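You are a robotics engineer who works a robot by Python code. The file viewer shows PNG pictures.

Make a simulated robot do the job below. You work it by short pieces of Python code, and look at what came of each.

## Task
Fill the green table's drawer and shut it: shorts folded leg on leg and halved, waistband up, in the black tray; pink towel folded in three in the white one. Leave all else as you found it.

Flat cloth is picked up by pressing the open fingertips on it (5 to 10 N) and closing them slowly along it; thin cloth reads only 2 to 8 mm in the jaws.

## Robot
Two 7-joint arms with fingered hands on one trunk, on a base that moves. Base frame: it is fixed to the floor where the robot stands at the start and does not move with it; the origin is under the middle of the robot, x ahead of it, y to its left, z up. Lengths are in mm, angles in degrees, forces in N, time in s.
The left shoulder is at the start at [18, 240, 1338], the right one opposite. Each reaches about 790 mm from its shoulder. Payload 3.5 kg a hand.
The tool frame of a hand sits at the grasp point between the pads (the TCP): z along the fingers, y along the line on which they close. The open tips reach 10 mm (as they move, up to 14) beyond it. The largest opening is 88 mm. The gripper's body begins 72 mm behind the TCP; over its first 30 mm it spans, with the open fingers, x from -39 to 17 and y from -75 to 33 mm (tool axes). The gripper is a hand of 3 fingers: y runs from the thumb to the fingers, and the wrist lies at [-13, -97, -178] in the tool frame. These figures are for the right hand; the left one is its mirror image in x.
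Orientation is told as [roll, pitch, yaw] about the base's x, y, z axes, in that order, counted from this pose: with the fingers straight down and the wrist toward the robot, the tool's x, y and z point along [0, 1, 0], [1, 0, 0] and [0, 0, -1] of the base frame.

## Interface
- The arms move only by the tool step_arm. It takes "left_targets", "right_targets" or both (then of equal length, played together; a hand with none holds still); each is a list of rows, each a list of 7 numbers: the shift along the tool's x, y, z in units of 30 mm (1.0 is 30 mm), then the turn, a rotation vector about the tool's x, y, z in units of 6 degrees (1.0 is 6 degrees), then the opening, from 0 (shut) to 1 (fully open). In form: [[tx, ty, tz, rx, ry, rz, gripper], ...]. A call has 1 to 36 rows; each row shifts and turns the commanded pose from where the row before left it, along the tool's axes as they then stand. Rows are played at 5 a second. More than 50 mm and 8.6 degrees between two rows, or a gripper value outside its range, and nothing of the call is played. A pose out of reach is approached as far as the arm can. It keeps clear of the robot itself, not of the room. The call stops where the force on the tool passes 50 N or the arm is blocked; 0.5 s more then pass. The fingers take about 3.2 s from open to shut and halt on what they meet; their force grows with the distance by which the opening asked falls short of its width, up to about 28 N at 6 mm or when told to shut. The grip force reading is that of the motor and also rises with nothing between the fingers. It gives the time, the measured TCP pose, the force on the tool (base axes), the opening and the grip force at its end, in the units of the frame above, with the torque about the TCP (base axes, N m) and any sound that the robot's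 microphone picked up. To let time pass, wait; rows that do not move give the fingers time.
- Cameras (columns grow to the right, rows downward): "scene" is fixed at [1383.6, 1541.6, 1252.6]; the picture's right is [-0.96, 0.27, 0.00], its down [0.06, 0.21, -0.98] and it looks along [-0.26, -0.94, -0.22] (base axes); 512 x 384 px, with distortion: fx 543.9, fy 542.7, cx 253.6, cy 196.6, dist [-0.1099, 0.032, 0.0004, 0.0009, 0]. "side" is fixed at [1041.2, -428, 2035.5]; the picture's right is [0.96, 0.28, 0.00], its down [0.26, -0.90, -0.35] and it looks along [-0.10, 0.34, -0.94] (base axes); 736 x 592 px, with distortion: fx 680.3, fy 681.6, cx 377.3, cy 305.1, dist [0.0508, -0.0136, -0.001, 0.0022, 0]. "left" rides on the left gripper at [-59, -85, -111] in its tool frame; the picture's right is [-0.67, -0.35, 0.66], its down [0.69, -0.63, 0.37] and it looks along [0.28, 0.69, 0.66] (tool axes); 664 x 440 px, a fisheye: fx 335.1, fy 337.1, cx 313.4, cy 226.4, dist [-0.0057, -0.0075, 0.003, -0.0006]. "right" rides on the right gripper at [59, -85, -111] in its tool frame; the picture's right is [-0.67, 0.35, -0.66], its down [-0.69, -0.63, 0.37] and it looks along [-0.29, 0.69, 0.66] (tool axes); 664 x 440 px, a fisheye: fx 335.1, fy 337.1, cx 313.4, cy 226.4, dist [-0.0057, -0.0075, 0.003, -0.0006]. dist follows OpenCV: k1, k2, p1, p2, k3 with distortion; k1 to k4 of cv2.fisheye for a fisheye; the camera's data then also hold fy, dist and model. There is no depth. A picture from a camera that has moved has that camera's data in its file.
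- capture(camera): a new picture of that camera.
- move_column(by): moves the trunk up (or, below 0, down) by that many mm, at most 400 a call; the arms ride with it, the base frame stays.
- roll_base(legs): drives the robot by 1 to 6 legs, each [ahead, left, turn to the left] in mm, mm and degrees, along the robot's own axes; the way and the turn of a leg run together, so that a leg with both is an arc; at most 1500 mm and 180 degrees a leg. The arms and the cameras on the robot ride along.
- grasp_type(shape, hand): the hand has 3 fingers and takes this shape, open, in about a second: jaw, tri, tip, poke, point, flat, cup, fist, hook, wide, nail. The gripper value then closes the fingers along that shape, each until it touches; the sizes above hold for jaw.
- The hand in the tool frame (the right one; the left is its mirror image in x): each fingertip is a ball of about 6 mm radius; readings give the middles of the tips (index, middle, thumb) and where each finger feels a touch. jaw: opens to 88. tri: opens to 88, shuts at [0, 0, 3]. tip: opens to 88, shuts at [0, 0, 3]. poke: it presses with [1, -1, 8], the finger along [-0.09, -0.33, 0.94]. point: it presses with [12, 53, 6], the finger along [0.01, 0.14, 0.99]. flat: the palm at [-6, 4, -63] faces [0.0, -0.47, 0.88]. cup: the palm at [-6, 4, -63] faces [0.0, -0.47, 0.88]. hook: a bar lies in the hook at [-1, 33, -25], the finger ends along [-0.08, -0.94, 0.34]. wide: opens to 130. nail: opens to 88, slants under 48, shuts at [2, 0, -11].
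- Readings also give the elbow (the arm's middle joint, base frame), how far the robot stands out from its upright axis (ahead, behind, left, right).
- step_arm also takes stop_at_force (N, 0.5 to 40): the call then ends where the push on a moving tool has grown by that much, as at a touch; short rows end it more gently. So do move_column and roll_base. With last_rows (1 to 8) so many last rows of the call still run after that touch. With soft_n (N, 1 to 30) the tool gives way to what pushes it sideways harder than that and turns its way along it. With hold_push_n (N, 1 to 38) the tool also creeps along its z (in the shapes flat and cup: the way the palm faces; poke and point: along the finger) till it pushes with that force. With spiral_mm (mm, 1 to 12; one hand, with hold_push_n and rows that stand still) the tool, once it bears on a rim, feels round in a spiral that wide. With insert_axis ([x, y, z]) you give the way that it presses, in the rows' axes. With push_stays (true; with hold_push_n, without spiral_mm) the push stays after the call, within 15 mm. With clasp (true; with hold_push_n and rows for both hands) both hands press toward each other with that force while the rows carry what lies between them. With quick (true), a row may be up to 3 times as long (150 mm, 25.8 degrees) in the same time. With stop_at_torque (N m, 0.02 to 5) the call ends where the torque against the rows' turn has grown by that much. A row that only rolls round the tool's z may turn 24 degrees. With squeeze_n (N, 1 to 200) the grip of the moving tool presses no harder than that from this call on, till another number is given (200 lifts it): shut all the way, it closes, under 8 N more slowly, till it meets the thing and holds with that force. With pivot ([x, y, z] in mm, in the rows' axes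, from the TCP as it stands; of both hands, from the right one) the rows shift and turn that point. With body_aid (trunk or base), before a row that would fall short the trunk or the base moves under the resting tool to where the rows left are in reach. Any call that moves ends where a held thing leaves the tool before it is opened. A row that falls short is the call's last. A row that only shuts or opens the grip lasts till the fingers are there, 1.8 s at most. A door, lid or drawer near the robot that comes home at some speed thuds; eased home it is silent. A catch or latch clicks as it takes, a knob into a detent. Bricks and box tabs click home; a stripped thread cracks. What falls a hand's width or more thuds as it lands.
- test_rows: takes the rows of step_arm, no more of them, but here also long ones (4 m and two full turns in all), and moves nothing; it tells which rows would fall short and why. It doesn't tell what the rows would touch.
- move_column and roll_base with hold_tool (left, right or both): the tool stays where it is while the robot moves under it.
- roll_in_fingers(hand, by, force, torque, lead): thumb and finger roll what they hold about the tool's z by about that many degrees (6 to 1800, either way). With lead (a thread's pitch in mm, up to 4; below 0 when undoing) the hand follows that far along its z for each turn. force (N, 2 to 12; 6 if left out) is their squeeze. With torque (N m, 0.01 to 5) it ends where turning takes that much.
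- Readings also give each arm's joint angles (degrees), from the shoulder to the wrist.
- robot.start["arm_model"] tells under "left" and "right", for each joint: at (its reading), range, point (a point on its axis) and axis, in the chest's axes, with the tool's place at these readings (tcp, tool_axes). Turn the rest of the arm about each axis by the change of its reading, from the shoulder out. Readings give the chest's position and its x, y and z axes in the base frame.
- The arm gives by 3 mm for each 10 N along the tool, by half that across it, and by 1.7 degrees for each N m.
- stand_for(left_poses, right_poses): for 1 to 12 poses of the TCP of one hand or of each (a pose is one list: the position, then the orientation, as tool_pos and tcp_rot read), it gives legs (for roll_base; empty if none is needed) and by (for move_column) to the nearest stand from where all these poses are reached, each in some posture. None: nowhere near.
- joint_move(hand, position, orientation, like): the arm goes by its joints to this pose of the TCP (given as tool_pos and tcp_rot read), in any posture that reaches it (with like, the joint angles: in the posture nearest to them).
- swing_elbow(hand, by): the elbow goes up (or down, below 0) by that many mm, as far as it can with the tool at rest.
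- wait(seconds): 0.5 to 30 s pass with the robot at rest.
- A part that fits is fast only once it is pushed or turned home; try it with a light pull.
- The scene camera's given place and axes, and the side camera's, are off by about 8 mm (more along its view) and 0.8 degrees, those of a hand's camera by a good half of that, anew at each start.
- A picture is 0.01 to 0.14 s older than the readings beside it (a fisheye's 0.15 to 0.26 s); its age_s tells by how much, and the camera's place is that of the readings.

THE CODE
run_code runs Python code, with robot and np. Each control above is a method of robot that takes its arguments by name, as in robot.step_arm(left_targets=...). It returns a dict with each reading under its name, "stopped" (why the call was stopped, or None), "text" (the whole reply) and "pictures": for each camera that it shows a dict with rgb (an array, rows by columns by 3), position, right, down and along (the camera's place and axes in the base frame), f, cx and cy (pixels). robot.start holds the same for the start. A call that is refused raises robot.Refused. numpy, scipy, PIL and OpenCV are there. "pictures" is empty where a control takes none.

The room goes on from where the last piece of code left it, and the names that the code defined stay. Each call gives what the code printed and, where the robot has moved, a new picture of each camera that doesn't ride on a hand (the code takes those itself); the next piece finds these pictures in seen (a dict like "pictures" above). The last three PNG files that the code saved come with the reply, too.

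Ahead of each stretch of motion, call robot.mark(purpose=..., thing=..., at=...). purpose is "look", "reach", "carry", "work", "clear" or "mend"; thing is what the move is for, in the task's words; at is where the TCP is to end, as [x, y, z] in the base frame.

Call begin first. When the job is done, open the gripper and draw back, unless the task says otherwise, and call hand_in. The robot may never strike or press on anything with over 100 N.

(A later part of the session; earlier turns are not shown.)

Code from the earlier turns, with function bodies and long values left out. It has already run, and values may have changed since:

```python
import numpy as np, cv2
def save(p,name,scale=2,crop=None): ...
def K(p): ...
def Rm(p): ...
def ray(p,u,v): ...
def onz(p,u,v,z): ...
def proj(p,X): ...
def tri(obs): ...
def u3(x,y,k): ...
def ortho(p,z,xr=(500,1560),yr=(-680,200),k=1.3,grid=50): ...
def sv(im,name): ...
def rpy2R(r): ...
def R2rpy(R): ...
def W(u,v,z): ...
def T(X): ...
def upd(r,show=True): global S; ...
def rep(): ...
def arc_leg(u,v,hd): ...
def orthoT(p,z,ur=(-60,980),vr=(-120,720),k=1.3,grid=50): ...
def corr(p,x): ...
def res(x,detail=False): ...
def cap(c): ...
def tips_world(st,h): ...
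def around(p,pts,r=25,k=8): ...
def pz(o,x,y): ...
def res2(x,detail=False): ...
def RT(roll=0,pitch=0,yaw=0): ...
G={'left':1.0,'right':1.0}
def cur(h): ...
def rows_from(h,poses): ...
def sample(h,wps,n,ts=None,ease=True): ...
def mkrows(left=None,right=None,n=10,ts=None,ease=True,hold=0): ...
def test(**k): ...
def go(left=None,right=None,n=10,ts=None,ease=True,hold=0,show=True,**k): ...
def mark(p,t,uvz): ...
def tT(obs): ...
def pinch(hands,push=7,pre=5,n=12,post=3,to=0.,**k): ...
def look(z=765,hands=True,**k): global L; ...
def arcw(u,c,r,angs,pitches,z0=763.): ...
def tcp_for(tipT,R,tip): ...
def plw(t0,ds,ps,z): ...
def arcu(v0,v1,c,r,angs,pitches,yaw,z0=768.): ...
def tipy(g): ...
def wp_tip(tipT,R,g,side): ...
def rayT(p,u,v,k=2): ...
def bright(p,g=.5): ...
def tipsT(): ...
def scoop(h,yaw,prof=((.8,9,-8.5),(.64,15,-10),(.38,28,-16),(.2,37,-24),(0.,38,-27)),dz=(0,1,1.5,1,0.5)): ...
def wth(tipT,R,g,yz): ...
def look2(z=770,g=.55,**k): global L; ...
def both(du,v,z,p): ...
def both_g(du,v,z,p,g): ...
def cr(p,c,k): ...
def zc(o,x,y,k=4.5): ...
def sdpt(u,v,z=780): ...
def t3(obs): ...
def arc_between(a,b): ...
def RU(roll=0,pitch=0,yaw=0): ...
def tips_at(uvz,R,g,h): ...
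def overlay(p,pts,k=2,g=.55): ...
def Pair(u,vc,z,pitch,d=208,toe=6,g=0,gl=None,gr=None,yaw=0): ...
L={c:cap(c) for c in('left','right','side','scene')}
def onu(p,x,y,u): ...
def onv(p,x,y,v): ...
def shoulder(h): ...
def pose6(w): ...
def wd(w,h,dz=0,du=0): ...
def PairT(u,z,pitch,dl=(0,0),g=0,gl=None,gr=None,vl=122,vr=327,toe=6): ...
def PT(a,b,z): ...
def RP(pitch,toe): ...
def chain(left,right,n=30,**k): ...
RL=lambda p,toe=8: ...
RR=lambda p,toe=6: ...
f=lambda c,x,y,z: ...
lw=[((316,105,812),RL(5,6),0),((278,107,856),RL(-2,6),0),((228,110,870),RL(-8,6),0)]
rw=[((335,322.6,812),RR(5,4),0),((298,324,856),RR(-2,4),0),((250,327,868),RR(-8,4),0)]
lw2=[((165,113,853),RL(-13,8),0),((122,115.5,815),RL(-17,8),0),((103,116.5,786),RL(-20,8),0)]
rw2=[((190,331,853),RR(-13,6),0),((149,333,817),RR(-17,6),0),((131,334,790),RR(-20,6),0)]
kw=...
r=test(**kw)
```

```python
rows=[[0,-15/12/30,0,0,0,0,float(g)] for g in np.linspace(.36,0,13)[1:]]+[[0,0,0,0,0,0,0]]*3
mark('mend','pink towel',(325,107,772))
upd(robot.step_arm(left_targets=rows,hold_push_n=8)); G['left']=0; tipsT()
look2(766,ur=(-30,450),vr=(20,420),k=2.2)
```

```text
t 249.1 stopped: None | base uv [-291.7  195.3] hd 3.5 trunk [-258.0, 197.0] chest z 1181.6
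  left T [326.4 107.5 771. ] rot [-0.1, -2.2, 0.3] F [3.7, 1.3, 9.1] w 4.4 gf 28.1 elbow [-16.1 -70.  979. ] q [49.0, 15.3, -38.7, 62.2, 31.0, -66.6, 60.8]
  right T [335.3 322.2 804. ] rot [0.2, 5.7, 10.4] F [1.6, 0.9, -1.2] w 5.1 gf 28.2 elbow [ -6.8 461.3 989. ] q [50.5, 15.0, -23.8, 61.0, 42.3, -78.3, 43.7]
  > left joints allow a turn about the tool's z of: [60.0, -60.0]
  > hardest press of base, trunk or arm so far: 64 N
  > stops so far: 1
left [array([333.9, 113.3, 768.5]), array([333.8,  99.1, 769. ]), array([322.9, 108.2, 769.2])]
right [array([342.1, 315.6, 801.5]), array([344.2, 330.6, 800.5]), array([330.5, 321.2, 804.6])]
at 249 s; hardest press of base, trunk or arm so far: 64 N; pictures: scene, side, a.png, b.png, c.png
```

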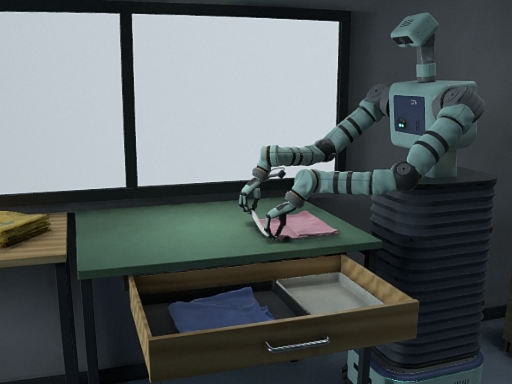

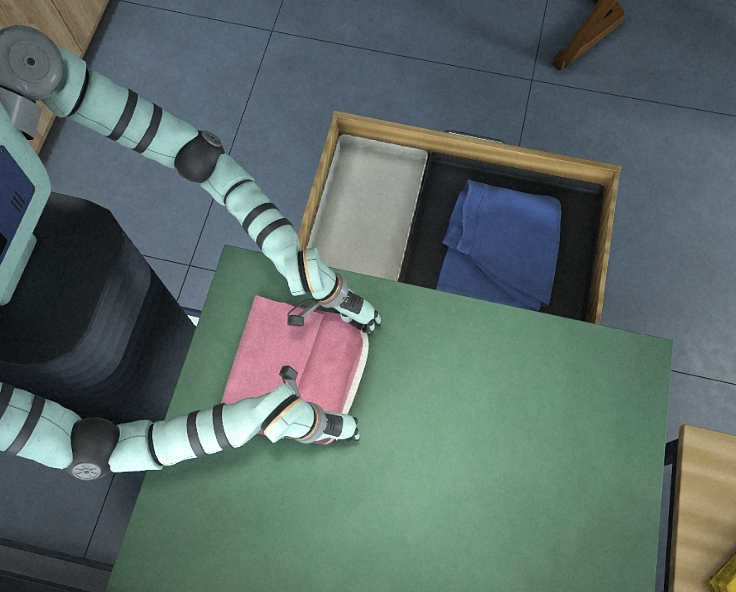

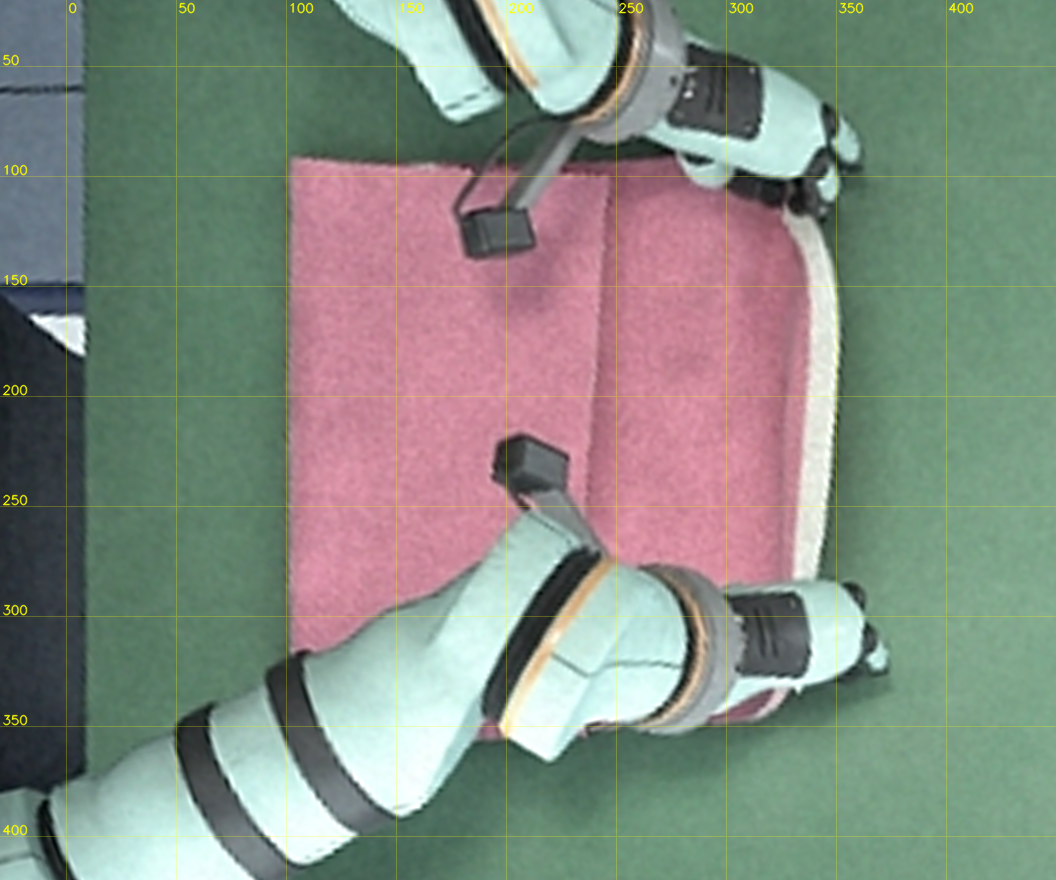

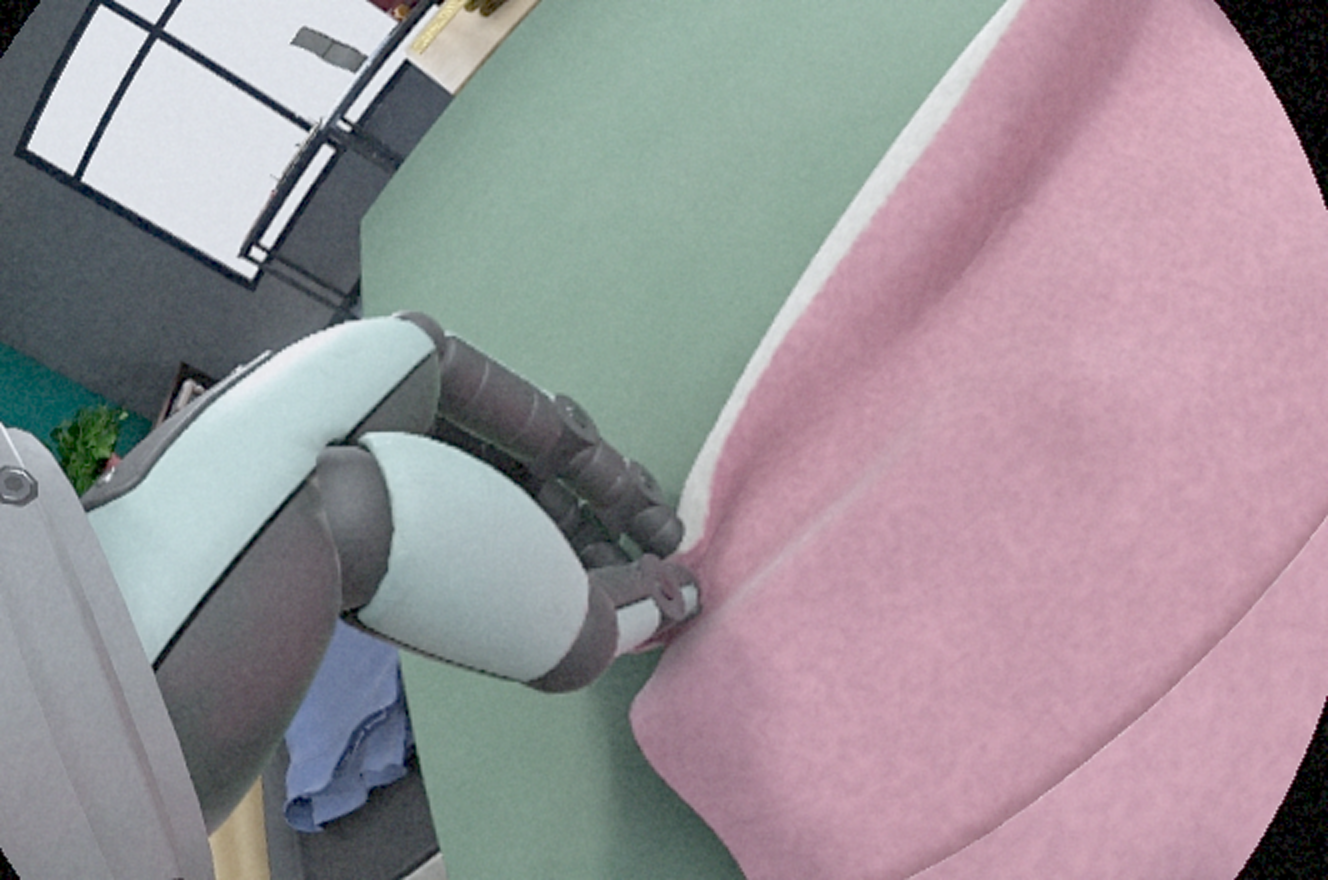

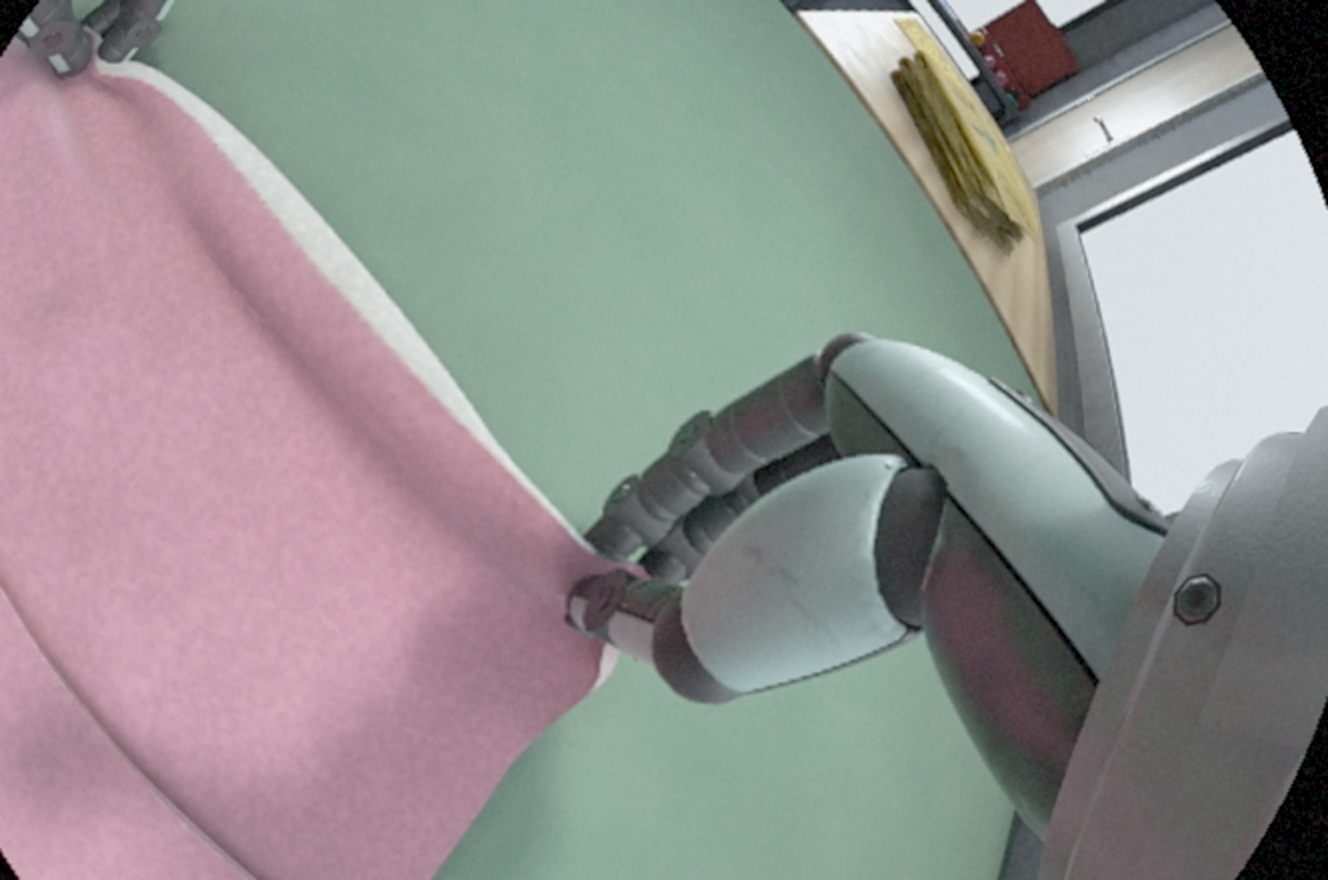

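```python
RL=lambda p,toe=7: RU(0,p,-toe); RR=lambda p,toe=7: RU(0,p,toe)
lw=[((320,107.5,808),RL(-2,4),0),((286,108,848),RL(-6,5),0),((238,109,862),RL(-10,6),0)]
rw=[((328,322.6,816),RR(4,7),0),((292,323.5,850),RR(-3,7),0),((242,325,862),RR(-10,7),0)]
kw=dict(left=lw,right=rw,n=12,ts=[45,100,152])
r=test(**kw)
if 'every row' in r['text']:
    mark('work','pink towel',(128,110,788))
    go(**kw); tipsT()
    look2(766,ur=(-30,450),vr=(20,420),k=2.2)
```

```text
every row is in reach
left fingertips at the last pose, as now bent (base frame): [[819.0, -36.0, 857.0], [818.0, -22.0, 858.0], [807.0, -31.0, 857.0]]
right fingertips at the last pose, as now bent (base frame): [[835.0, -241.0, 861.0], [838.0, -256.0, 860.0], [824.0, -247.0, 860.0]]
t 252.0 stopped: None | base uv [-291.7  195.2] hd 3.5 trunk [-258.0, 197.0] chest z 1181.7
  left T [236.4 107.8 859.2] rot [0.0, -9.7, -2.8] F [-0.7, 1.3, 0.0] w 2.2 gf 28.1 elbow [ -74.2 -123.3  942. ] q [34.8, 22.3, -35.5, 104.0, 31.6, -90.9, 70.5]
  right T [242.2 325.1 862. ] rot [-0.1, -9.9, 10.1] F [-0.8, -3.6, -0.2] w 4.6 gf 27.6 elbow [-101.7  512.1  924. ] q [28.4, 19.9, -23.6, 105.9, 32.0, -88.7, 56.2]
  > left joints allow a turn about the tool's z of: [290.0, -60.0]
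  > right joints allow a turn about the tool's z of: [60.0, -280.0]
  > hardest press of base, trunk or arm so far: 64 N
  > stops so far: 1
left [array([243.8, 115. , 857.6]), array([243.1, 100.2, 857.5]), array([232.1, 108.3, 856.9])]
right [array([249.4, 319.2, 861.1]), array([252.5, 332.4, 860.5]), array([237.4, 324.1, 861.3])]
at 252 s; hardest press of base, trunk or arm so far: 64 N; pictures: scene, side, a.png, b.png, c.png
```

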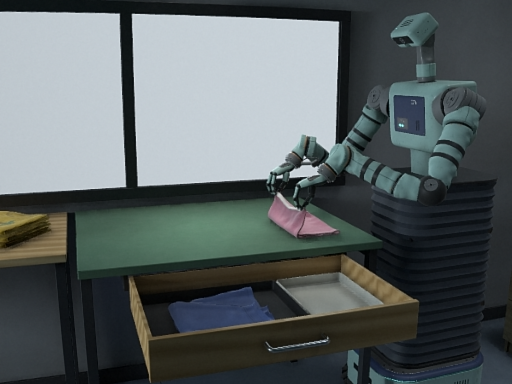

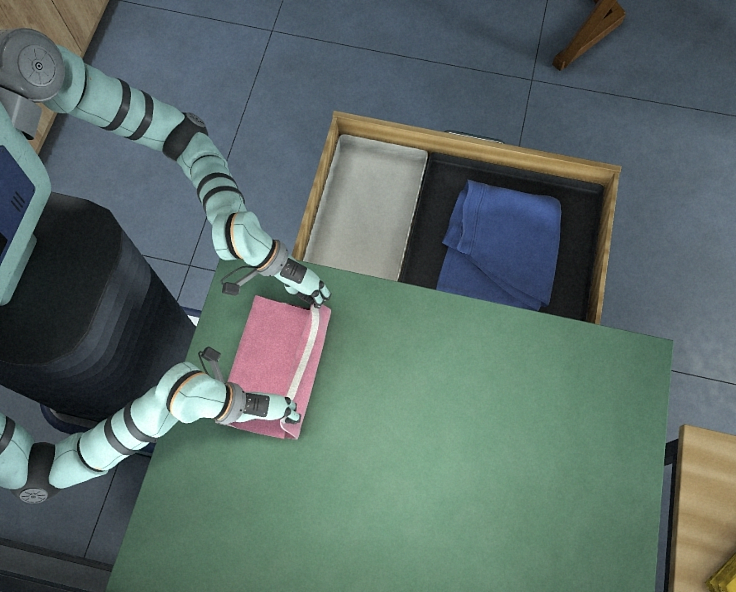

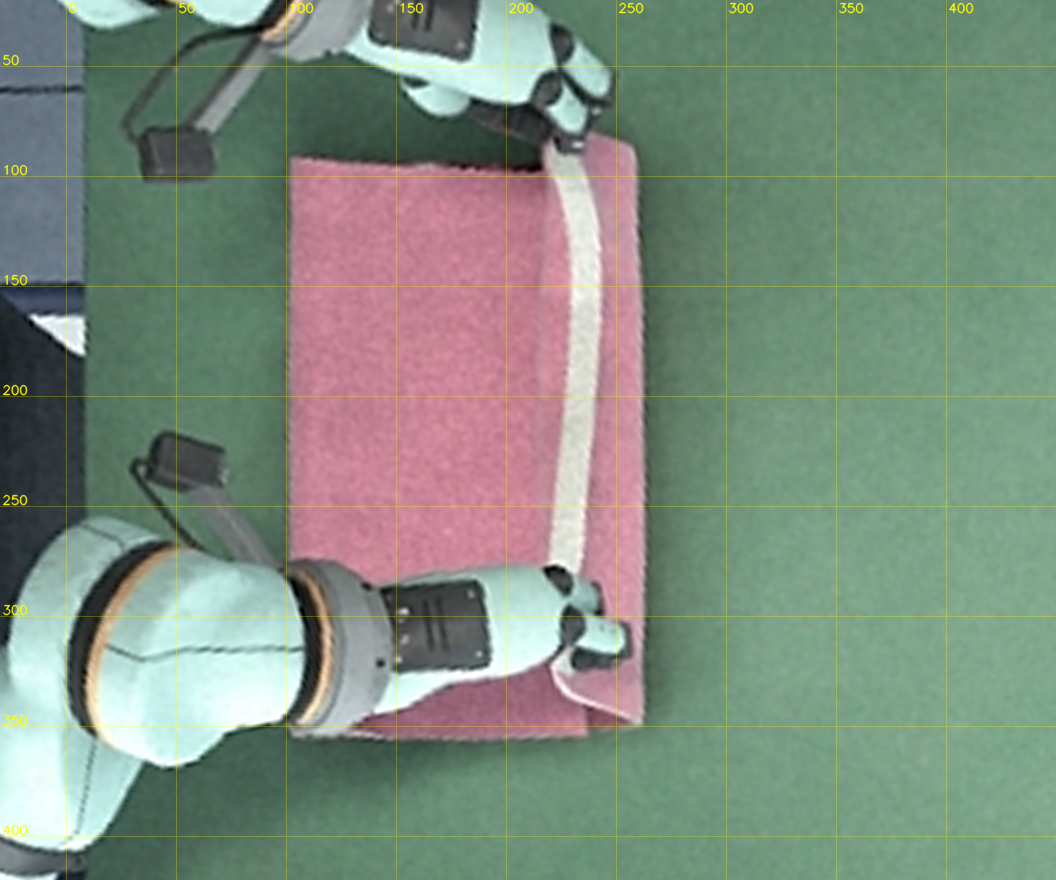

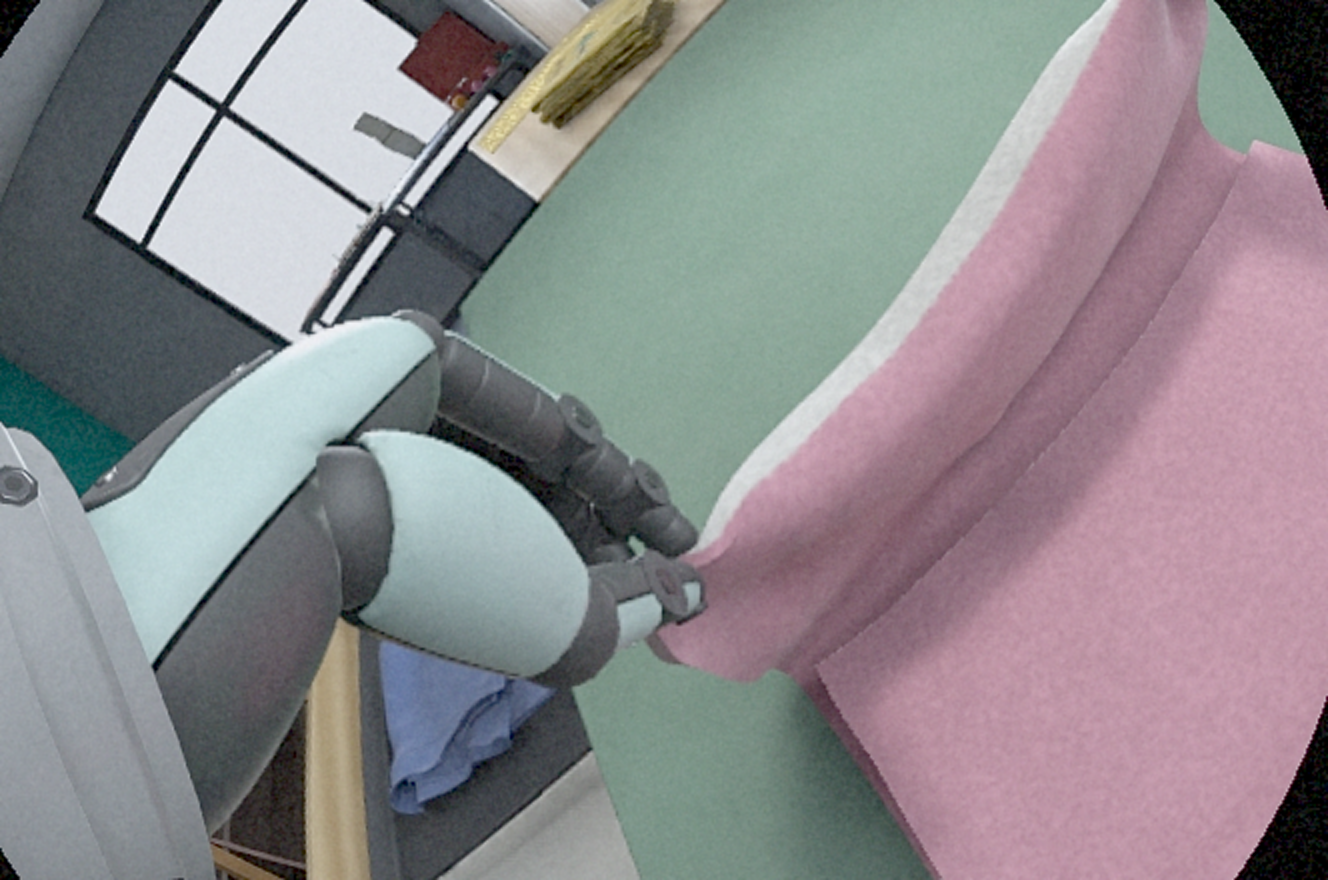

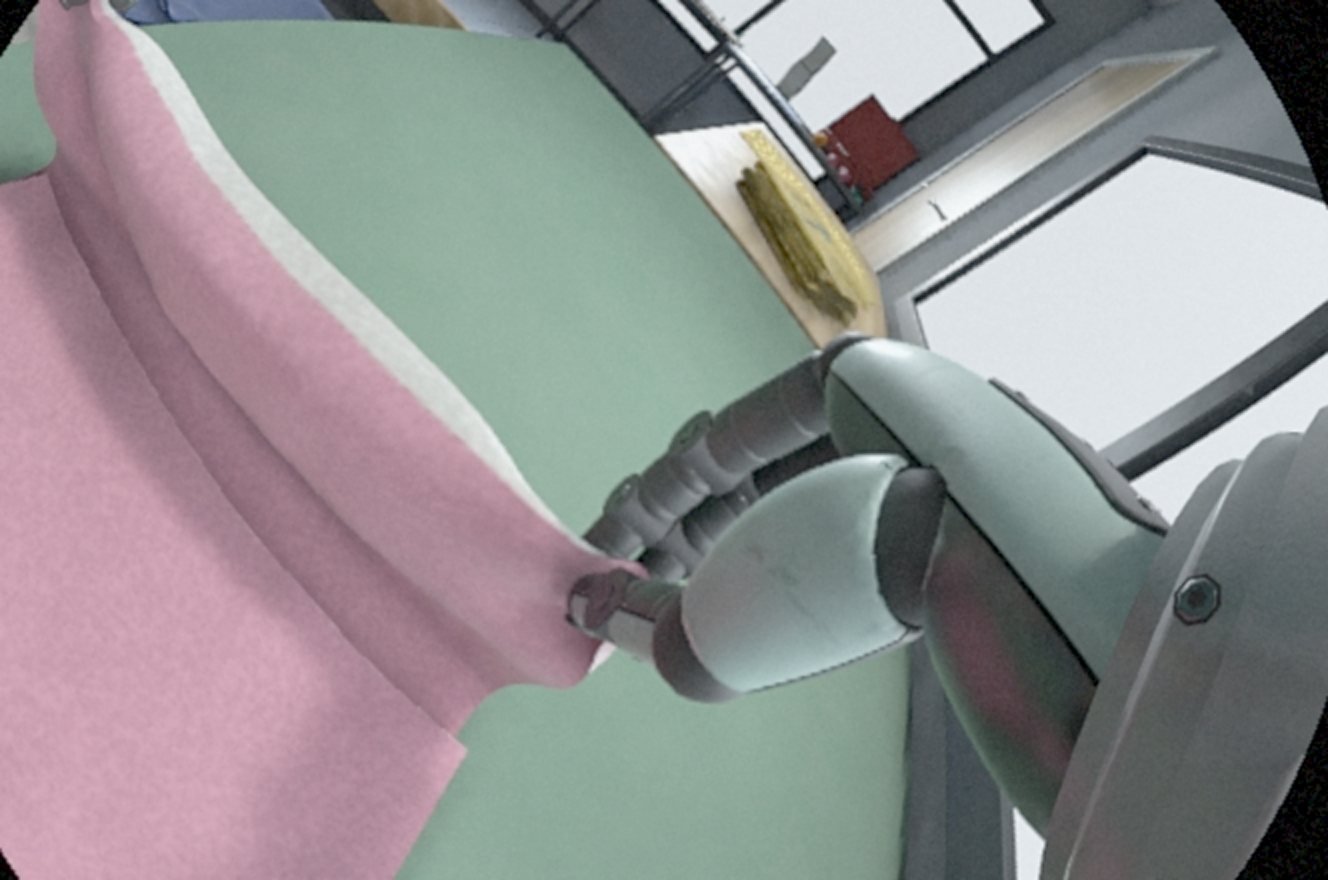

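```python
lw=[((188,109,850),RL(-15,7),0),((148,109.5,820),RL(-20,8),0),((127,110,788),RL(-25,8),0)]
rw=[((190,326,851),RR(-15,8),0),((148,327.5,822),RR(-20,8),0),((125,328.5,791),RR(-25,8),0)]
kw=dict(left=lw,right=rw,n=12,ts=[52,102,142])
r=test(**kw)
if 'every row' in r['text']:
    go(**kw); tipsT()
    look2(772,ur=(-30,350),vr=(20,420),k=2.4)
```

```text
every row is in reach
left fingertips at the last pose, as now bent (base frame): [[710.0, -45.0, 788.0], [708.0, -31.0, 787.0], [698.0, -40.0, 785.0]]
right fingertips at the last pose, as now bent (base frame): [[718.0, -251.0, 791.0], [722.0, -264.0, 792.0], [708.0, -257.0, 788.0]]
t 255.1 stopped: None | base uv [-291.7  195.2] hd 3.5 trunk [-258.0, 197.0] chest z 1181.4
  left T [127.2 109.7 787.2] rot [0.1, -25.0, -4.9] F [-1.2, 0.1, -3.5] w 2.2 gf 27.6 elbow [-192.1 -165.   907. ] q [12.8, 28.4, -50.4, 114.9, -10.6, -69.7, 82.6]
  right T [124.5 328.  790.8] rot [0.4, -25.1, 11.4] F [-1.2, -3.2, 0.4] w 4.4 gf 28.0 elbow [-252.3  553.8  900. ] q [0.8, 26.2, -35.4, 118.6, -8.3, -57.0, 63.3]
  > left joints allow a turn about the tool's z of: [220.0, -50.0]
  > right joints allow a turn about the tool's z of: [40.0, -310.0]
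  > hardest press of base, trunk or arm so far: 64 N
  > stops so far: 1
left [array([135.9, 116.3, 788.1]), array([134.4, 102.4, 787.1]), array([125.2, 111.3, 785.3])]
right [array([131.5, 321.9, 792.1]), array([135. , 334.9, 791.7]), array([121.5, 327.8, 788.5])]
at 255 s; hardest press of base, trunk or arm so far: 64 N; pictures: scene, side, a.png, b.png, c.png
```

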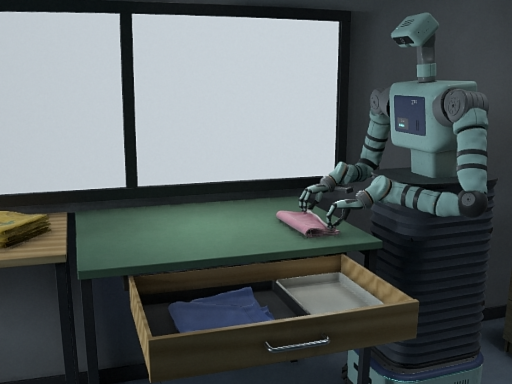

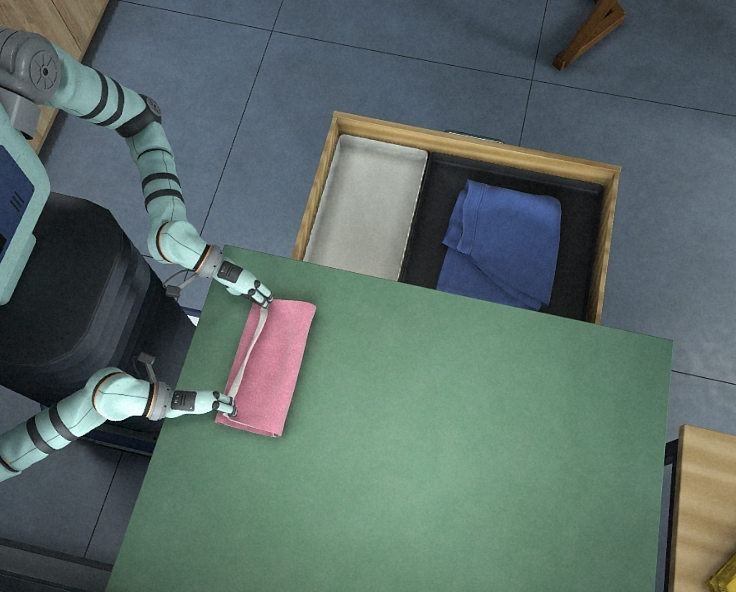

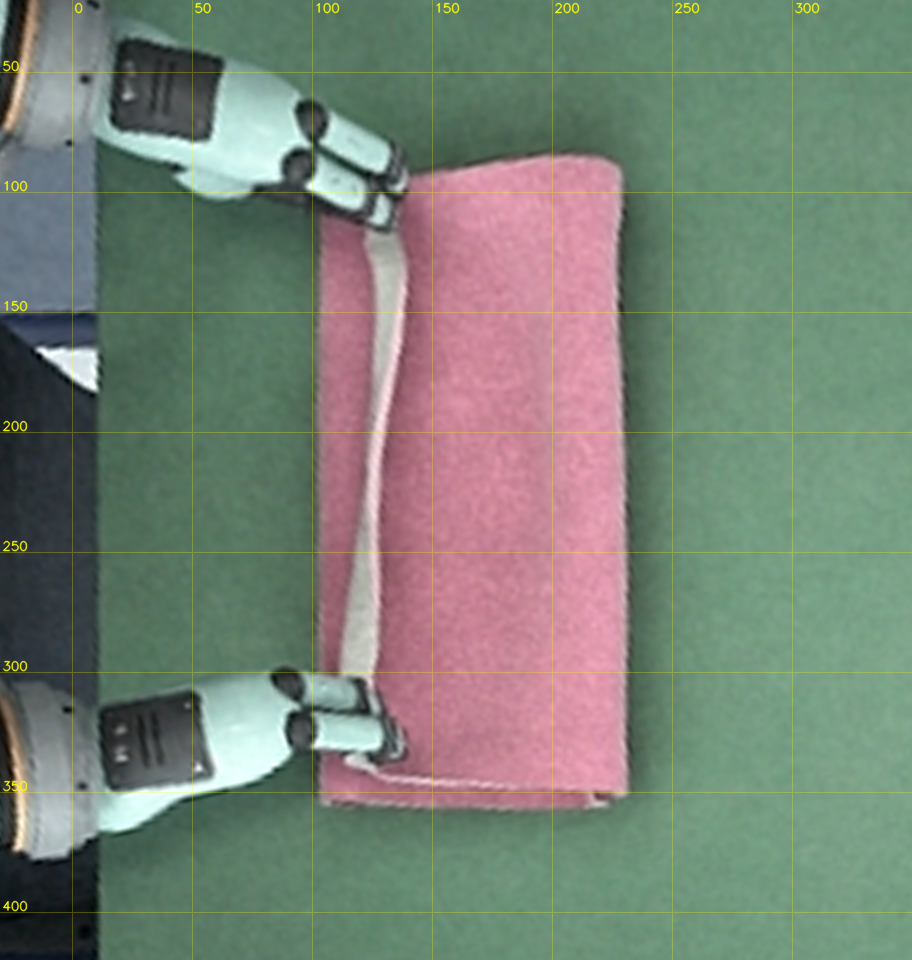

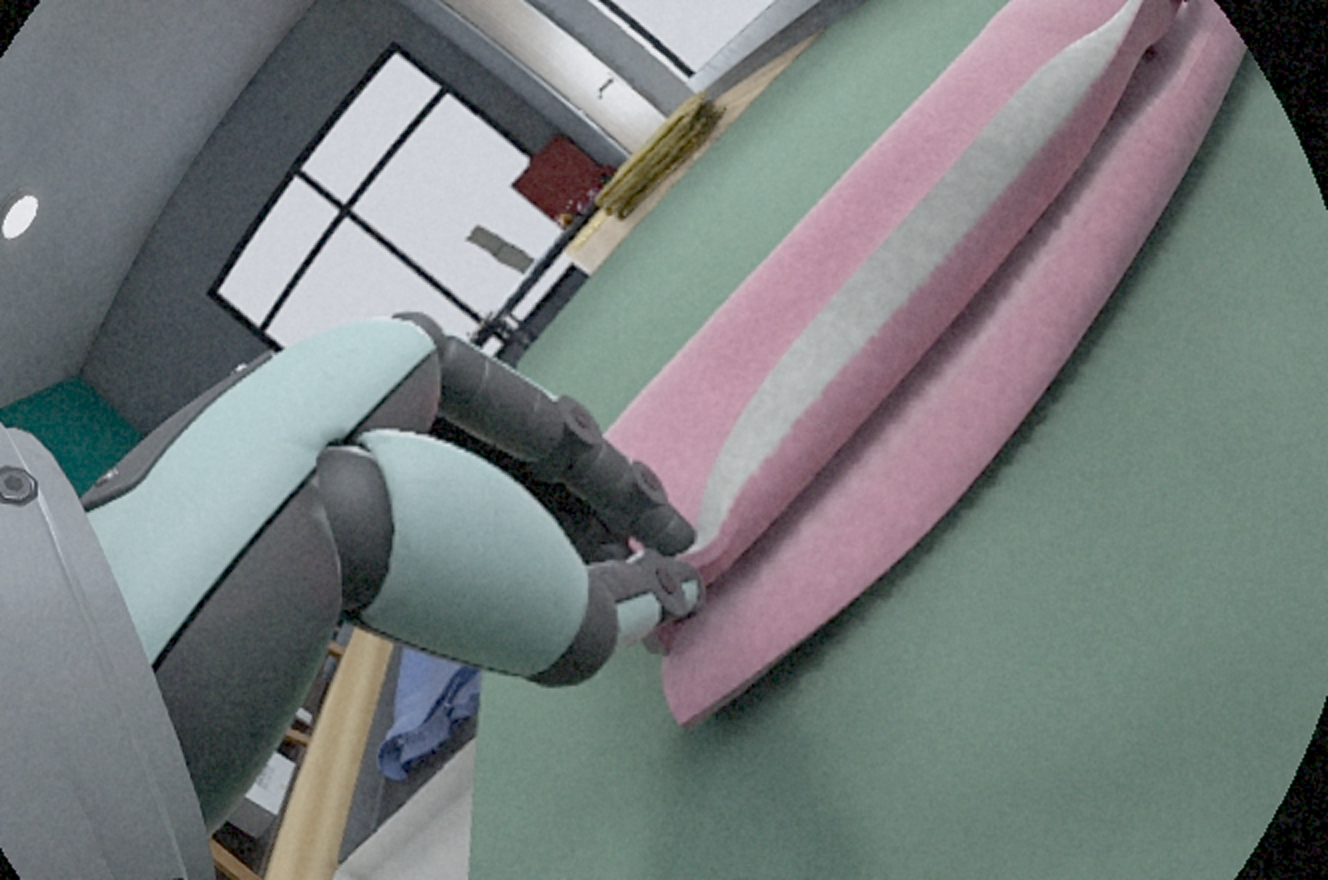

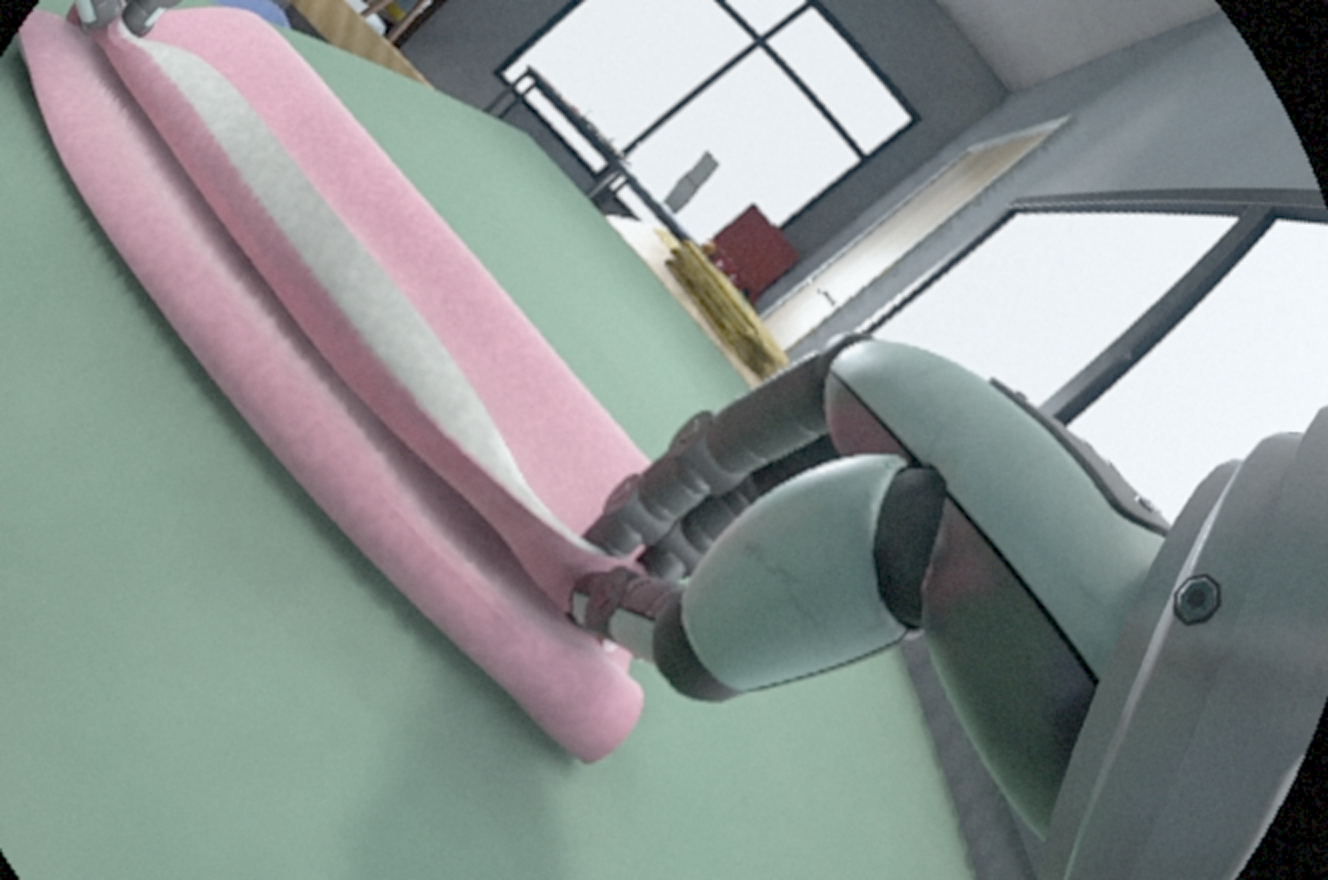

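```python
lw=[((124,110,790),RL(-14,8),.2),((124,110,791),RL(0,8),.45)]
rw=[((122,328.5,794),RR(-14,8),.2),((122,328.5,795),RR(0,8),.45)]
kw=dict(left=lw,right=rw,n=9,ts=[4,9],ease=False)
r=test(**kw)
if 'every row' in r['text']:
    mark('clear','pink towel',lw[-1][0])
    go(**kw); tipsT()
    look2(772,ur=(-30,350),vr=(20,420),k=2.4)
```

```text
every row is in reach
left fingertips at the last pose, as now bent (base frame): [[707.0, -46.0, 788.0], [704.0, -31.0, 789.0], [695.0, -41.0, 790.0]]
right fingertips at the last pose, as now bent (base frame): [[715.0, -251.0, 792.0], [719.0, -265.0, 792.0], [705.0, -257.0, 794.0]]
t 257.6 stopped: None | base uv [-291.7  195.2] hd 3.5 trunk [-258.0, 197.0] chest z 1181.4
  left T [124.6 109.4 790.6] rot [0.0, -0.1, -4.9] F [0.2, 0.4, -2.2] w 37.8 gf 0.0 elbow [-150.8 -132.6  906. ] q [20.0, 21.9, -40.0, 114.2, 30.6, -97.0, 72.3]
  right T [122.4 329.2 794.7] rot [-0.4, 0.1, 10.9] F [0.1, -2.6, -0.1] w 38.5 gf 0.0 elbow [-192.4  521.1  893. ] q [11.3, 19.7, -27.9, 118.2, 30.9, -95.7, 58.6]
  > left joints allow a turn about the tool's z of: [300.0, -50.0]
  > right joints allow a turn about the tool's z of: [50.0, -300.0]
  > hardest press of base, trunk or arm so far: 64 N
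  > stops so far: 1
left [array([149.7, 118.7, 787.3]), array([152.1, 103. , 787.4]), array([ 99.1, 106.1, 787.1])]
right [array([146.2, 320.6, 790.9]), array([149.7, 334.3, 792.2]), array([ 96.2, 332.8, 792.1])]
at 258 s; hardest press of base, trunk or arm so far: 64 N; pictures: scene, side, a.png, b.png, c.png
```

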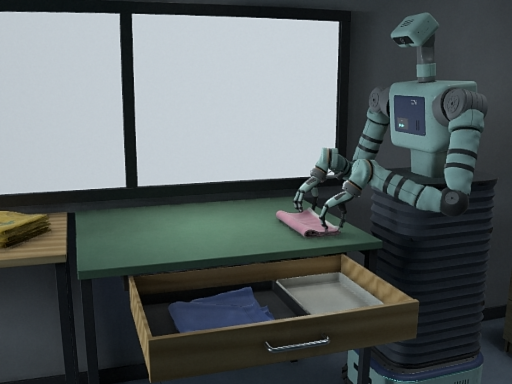

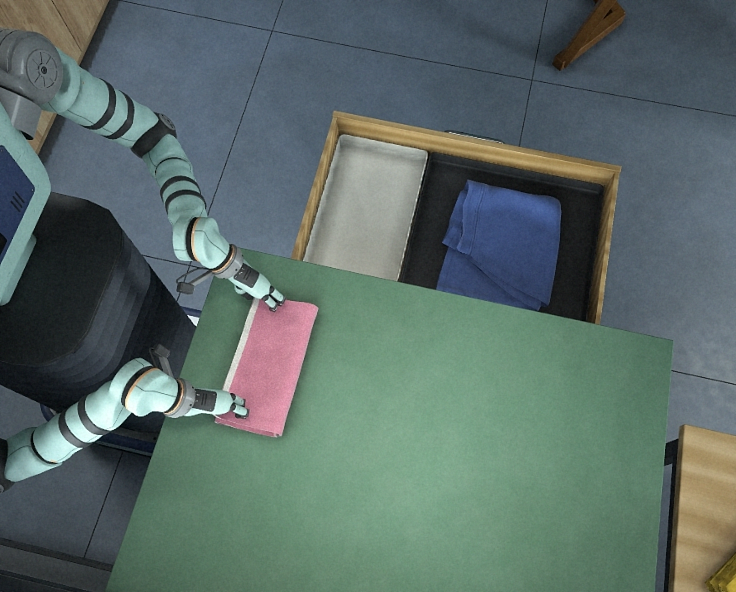

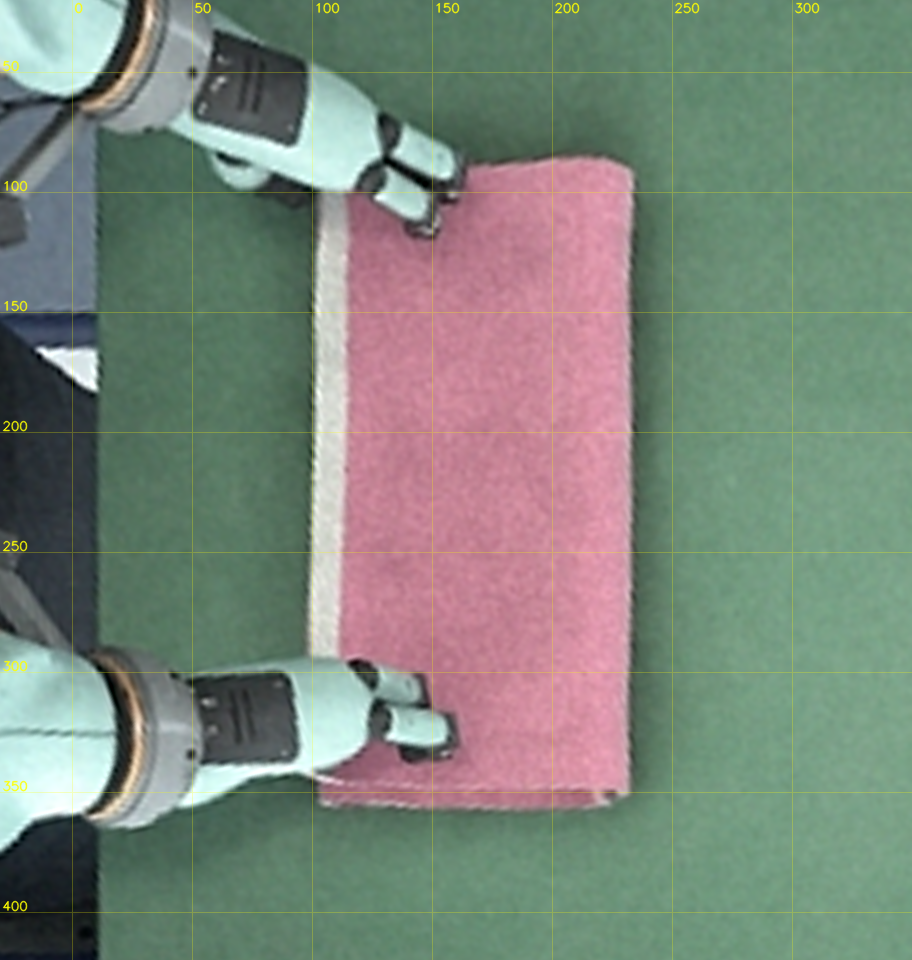

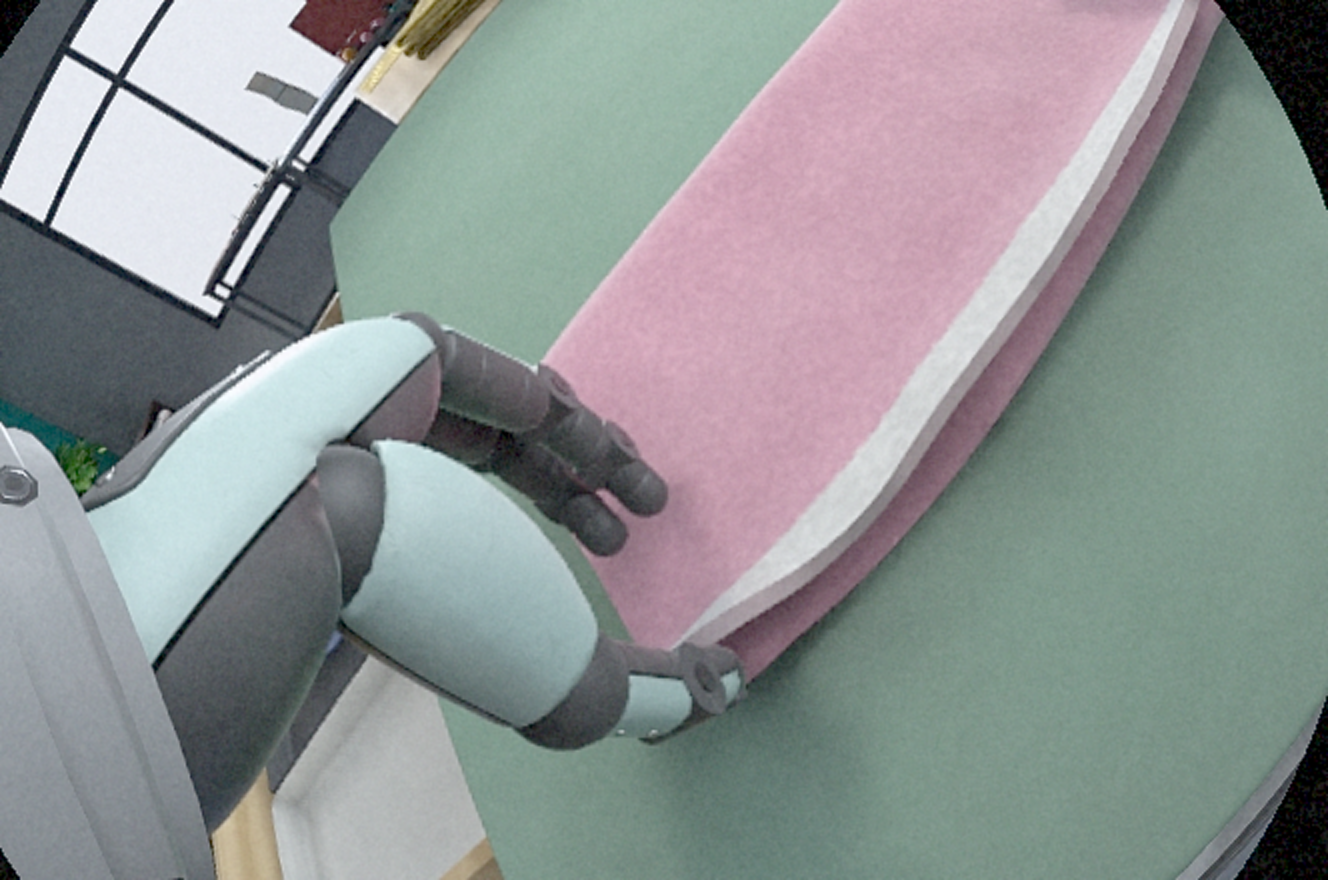

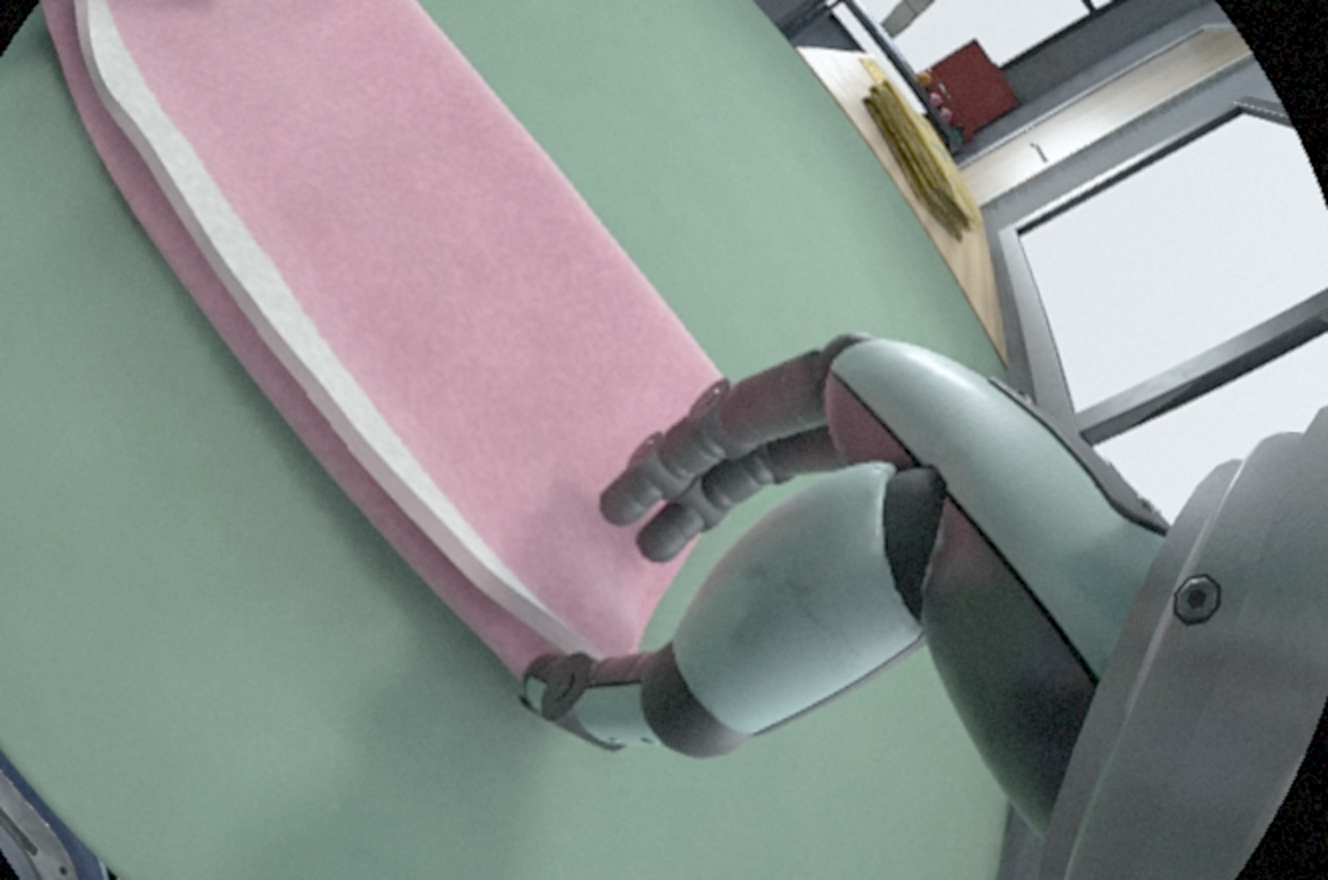

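```python
def th_wp(u,v,z,R,g):
    y=-(tipy(g)+2.5); return (tcp_for((u,v,z),R,[0,y,2]),R,g)
lw=[th_wp(86,110,784,RL(-6,6),.52),th_wp(85,116,769.5,RL(-11,5),.55)]
rw=[th_wp(83,328,788,RR(-6,6),.52),th_wp(85,321,769.5,RR(-11,5),.55)]
kw=dict(left=lw,right=rw,n=8,ts=[4,8],ease=False)
r=test(**kw)
if 'every row' in r['text']:
    mark('reach','pink towel',lw[-1][0])
    go(**kw,show=False); tipsT()
    upd(robot.step_arm(left_targets=[[0,0,0,0,0,0,.55]]*5,right_targets=[[0,0,0,0,0,0,.55]]*5,hold_push_n=8)); tipsT()
    look2(772,ur=(-30,350),vr=(20,420),k=2.4)
```

```text
every row is in reach
left fingertips at the last pose, as now bent (base frame): [[716.0, -54.0, 779.0], [717.0, -39.0, 780.0], [665.0, -48.0, 770.0]]
right fingertips at the last pose, as now bent (base frame): [[725.0, -239.0, 779.0], [728.0, -253.0, 780.0], [676.0, -251.0, 769.0]]
left [array([144.6, 126.7, 780.3]), array([146.8, 110.9, 781.2]), array([ 85.9, 116.1, 768.5])]
right [array([144.8, 309.8, 780.9]), array([146.3, 324.1, 780.6]), array([ 85.6, 321.1, 768.4])]
t 260.8 stopped: None | base uv [-291.8  195.2] hd 3.5 trunk [-258.0, 197.0] chest z 1181.2
  left T [116.1 120.  775.6] rot [-0.1, -10.7, -1.8] F [0.1, 3.1, 7.7] w 48.0 gf 0.0 elbow [-174.6 -138.   900. ] q [16.1, 23.0, -47.4, 113.9, 10.1, -85.8, 79.3]
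  right T [115.3 317.9 775.5] rot [0.1, -10.8, 8.1] F [-1.1, -2.1, 9.3] w 47.7 gf 0.1 elbow [-226.8  527.2  891. ] q [5.4, 21.0, -34.3, 117.4, 9.6, -77.7, 62.3]
  > left_touch: [-, -, [-3.1, -33.8, 9.1]]
  > right_touch: [-, -, [2.9, -33.8, 9.2]]
  > left joints allow a turn about the tool's z of: [80.0, -50.0]
  > right joints allow a turn about the tool's z of: [40.0, -360.0]
  > hardest press of base, trunk or arm so far: 64 N
  > stops so far: 1
left [array([145.4, 127.8, 777.7]), array([146.5, 114.2, 778.5]), array([ 86. , 117.4, 767.3])]
right [array([144.9, 309.7, 778.6]), array([146.4, 324. , 778.3]), array([ 86.4, 320.2, 768.1])]
at 261 s; hardest press of base, trunk or arm so far: 64 N; pictures: scene, side, a.png, b.png, c.png
```

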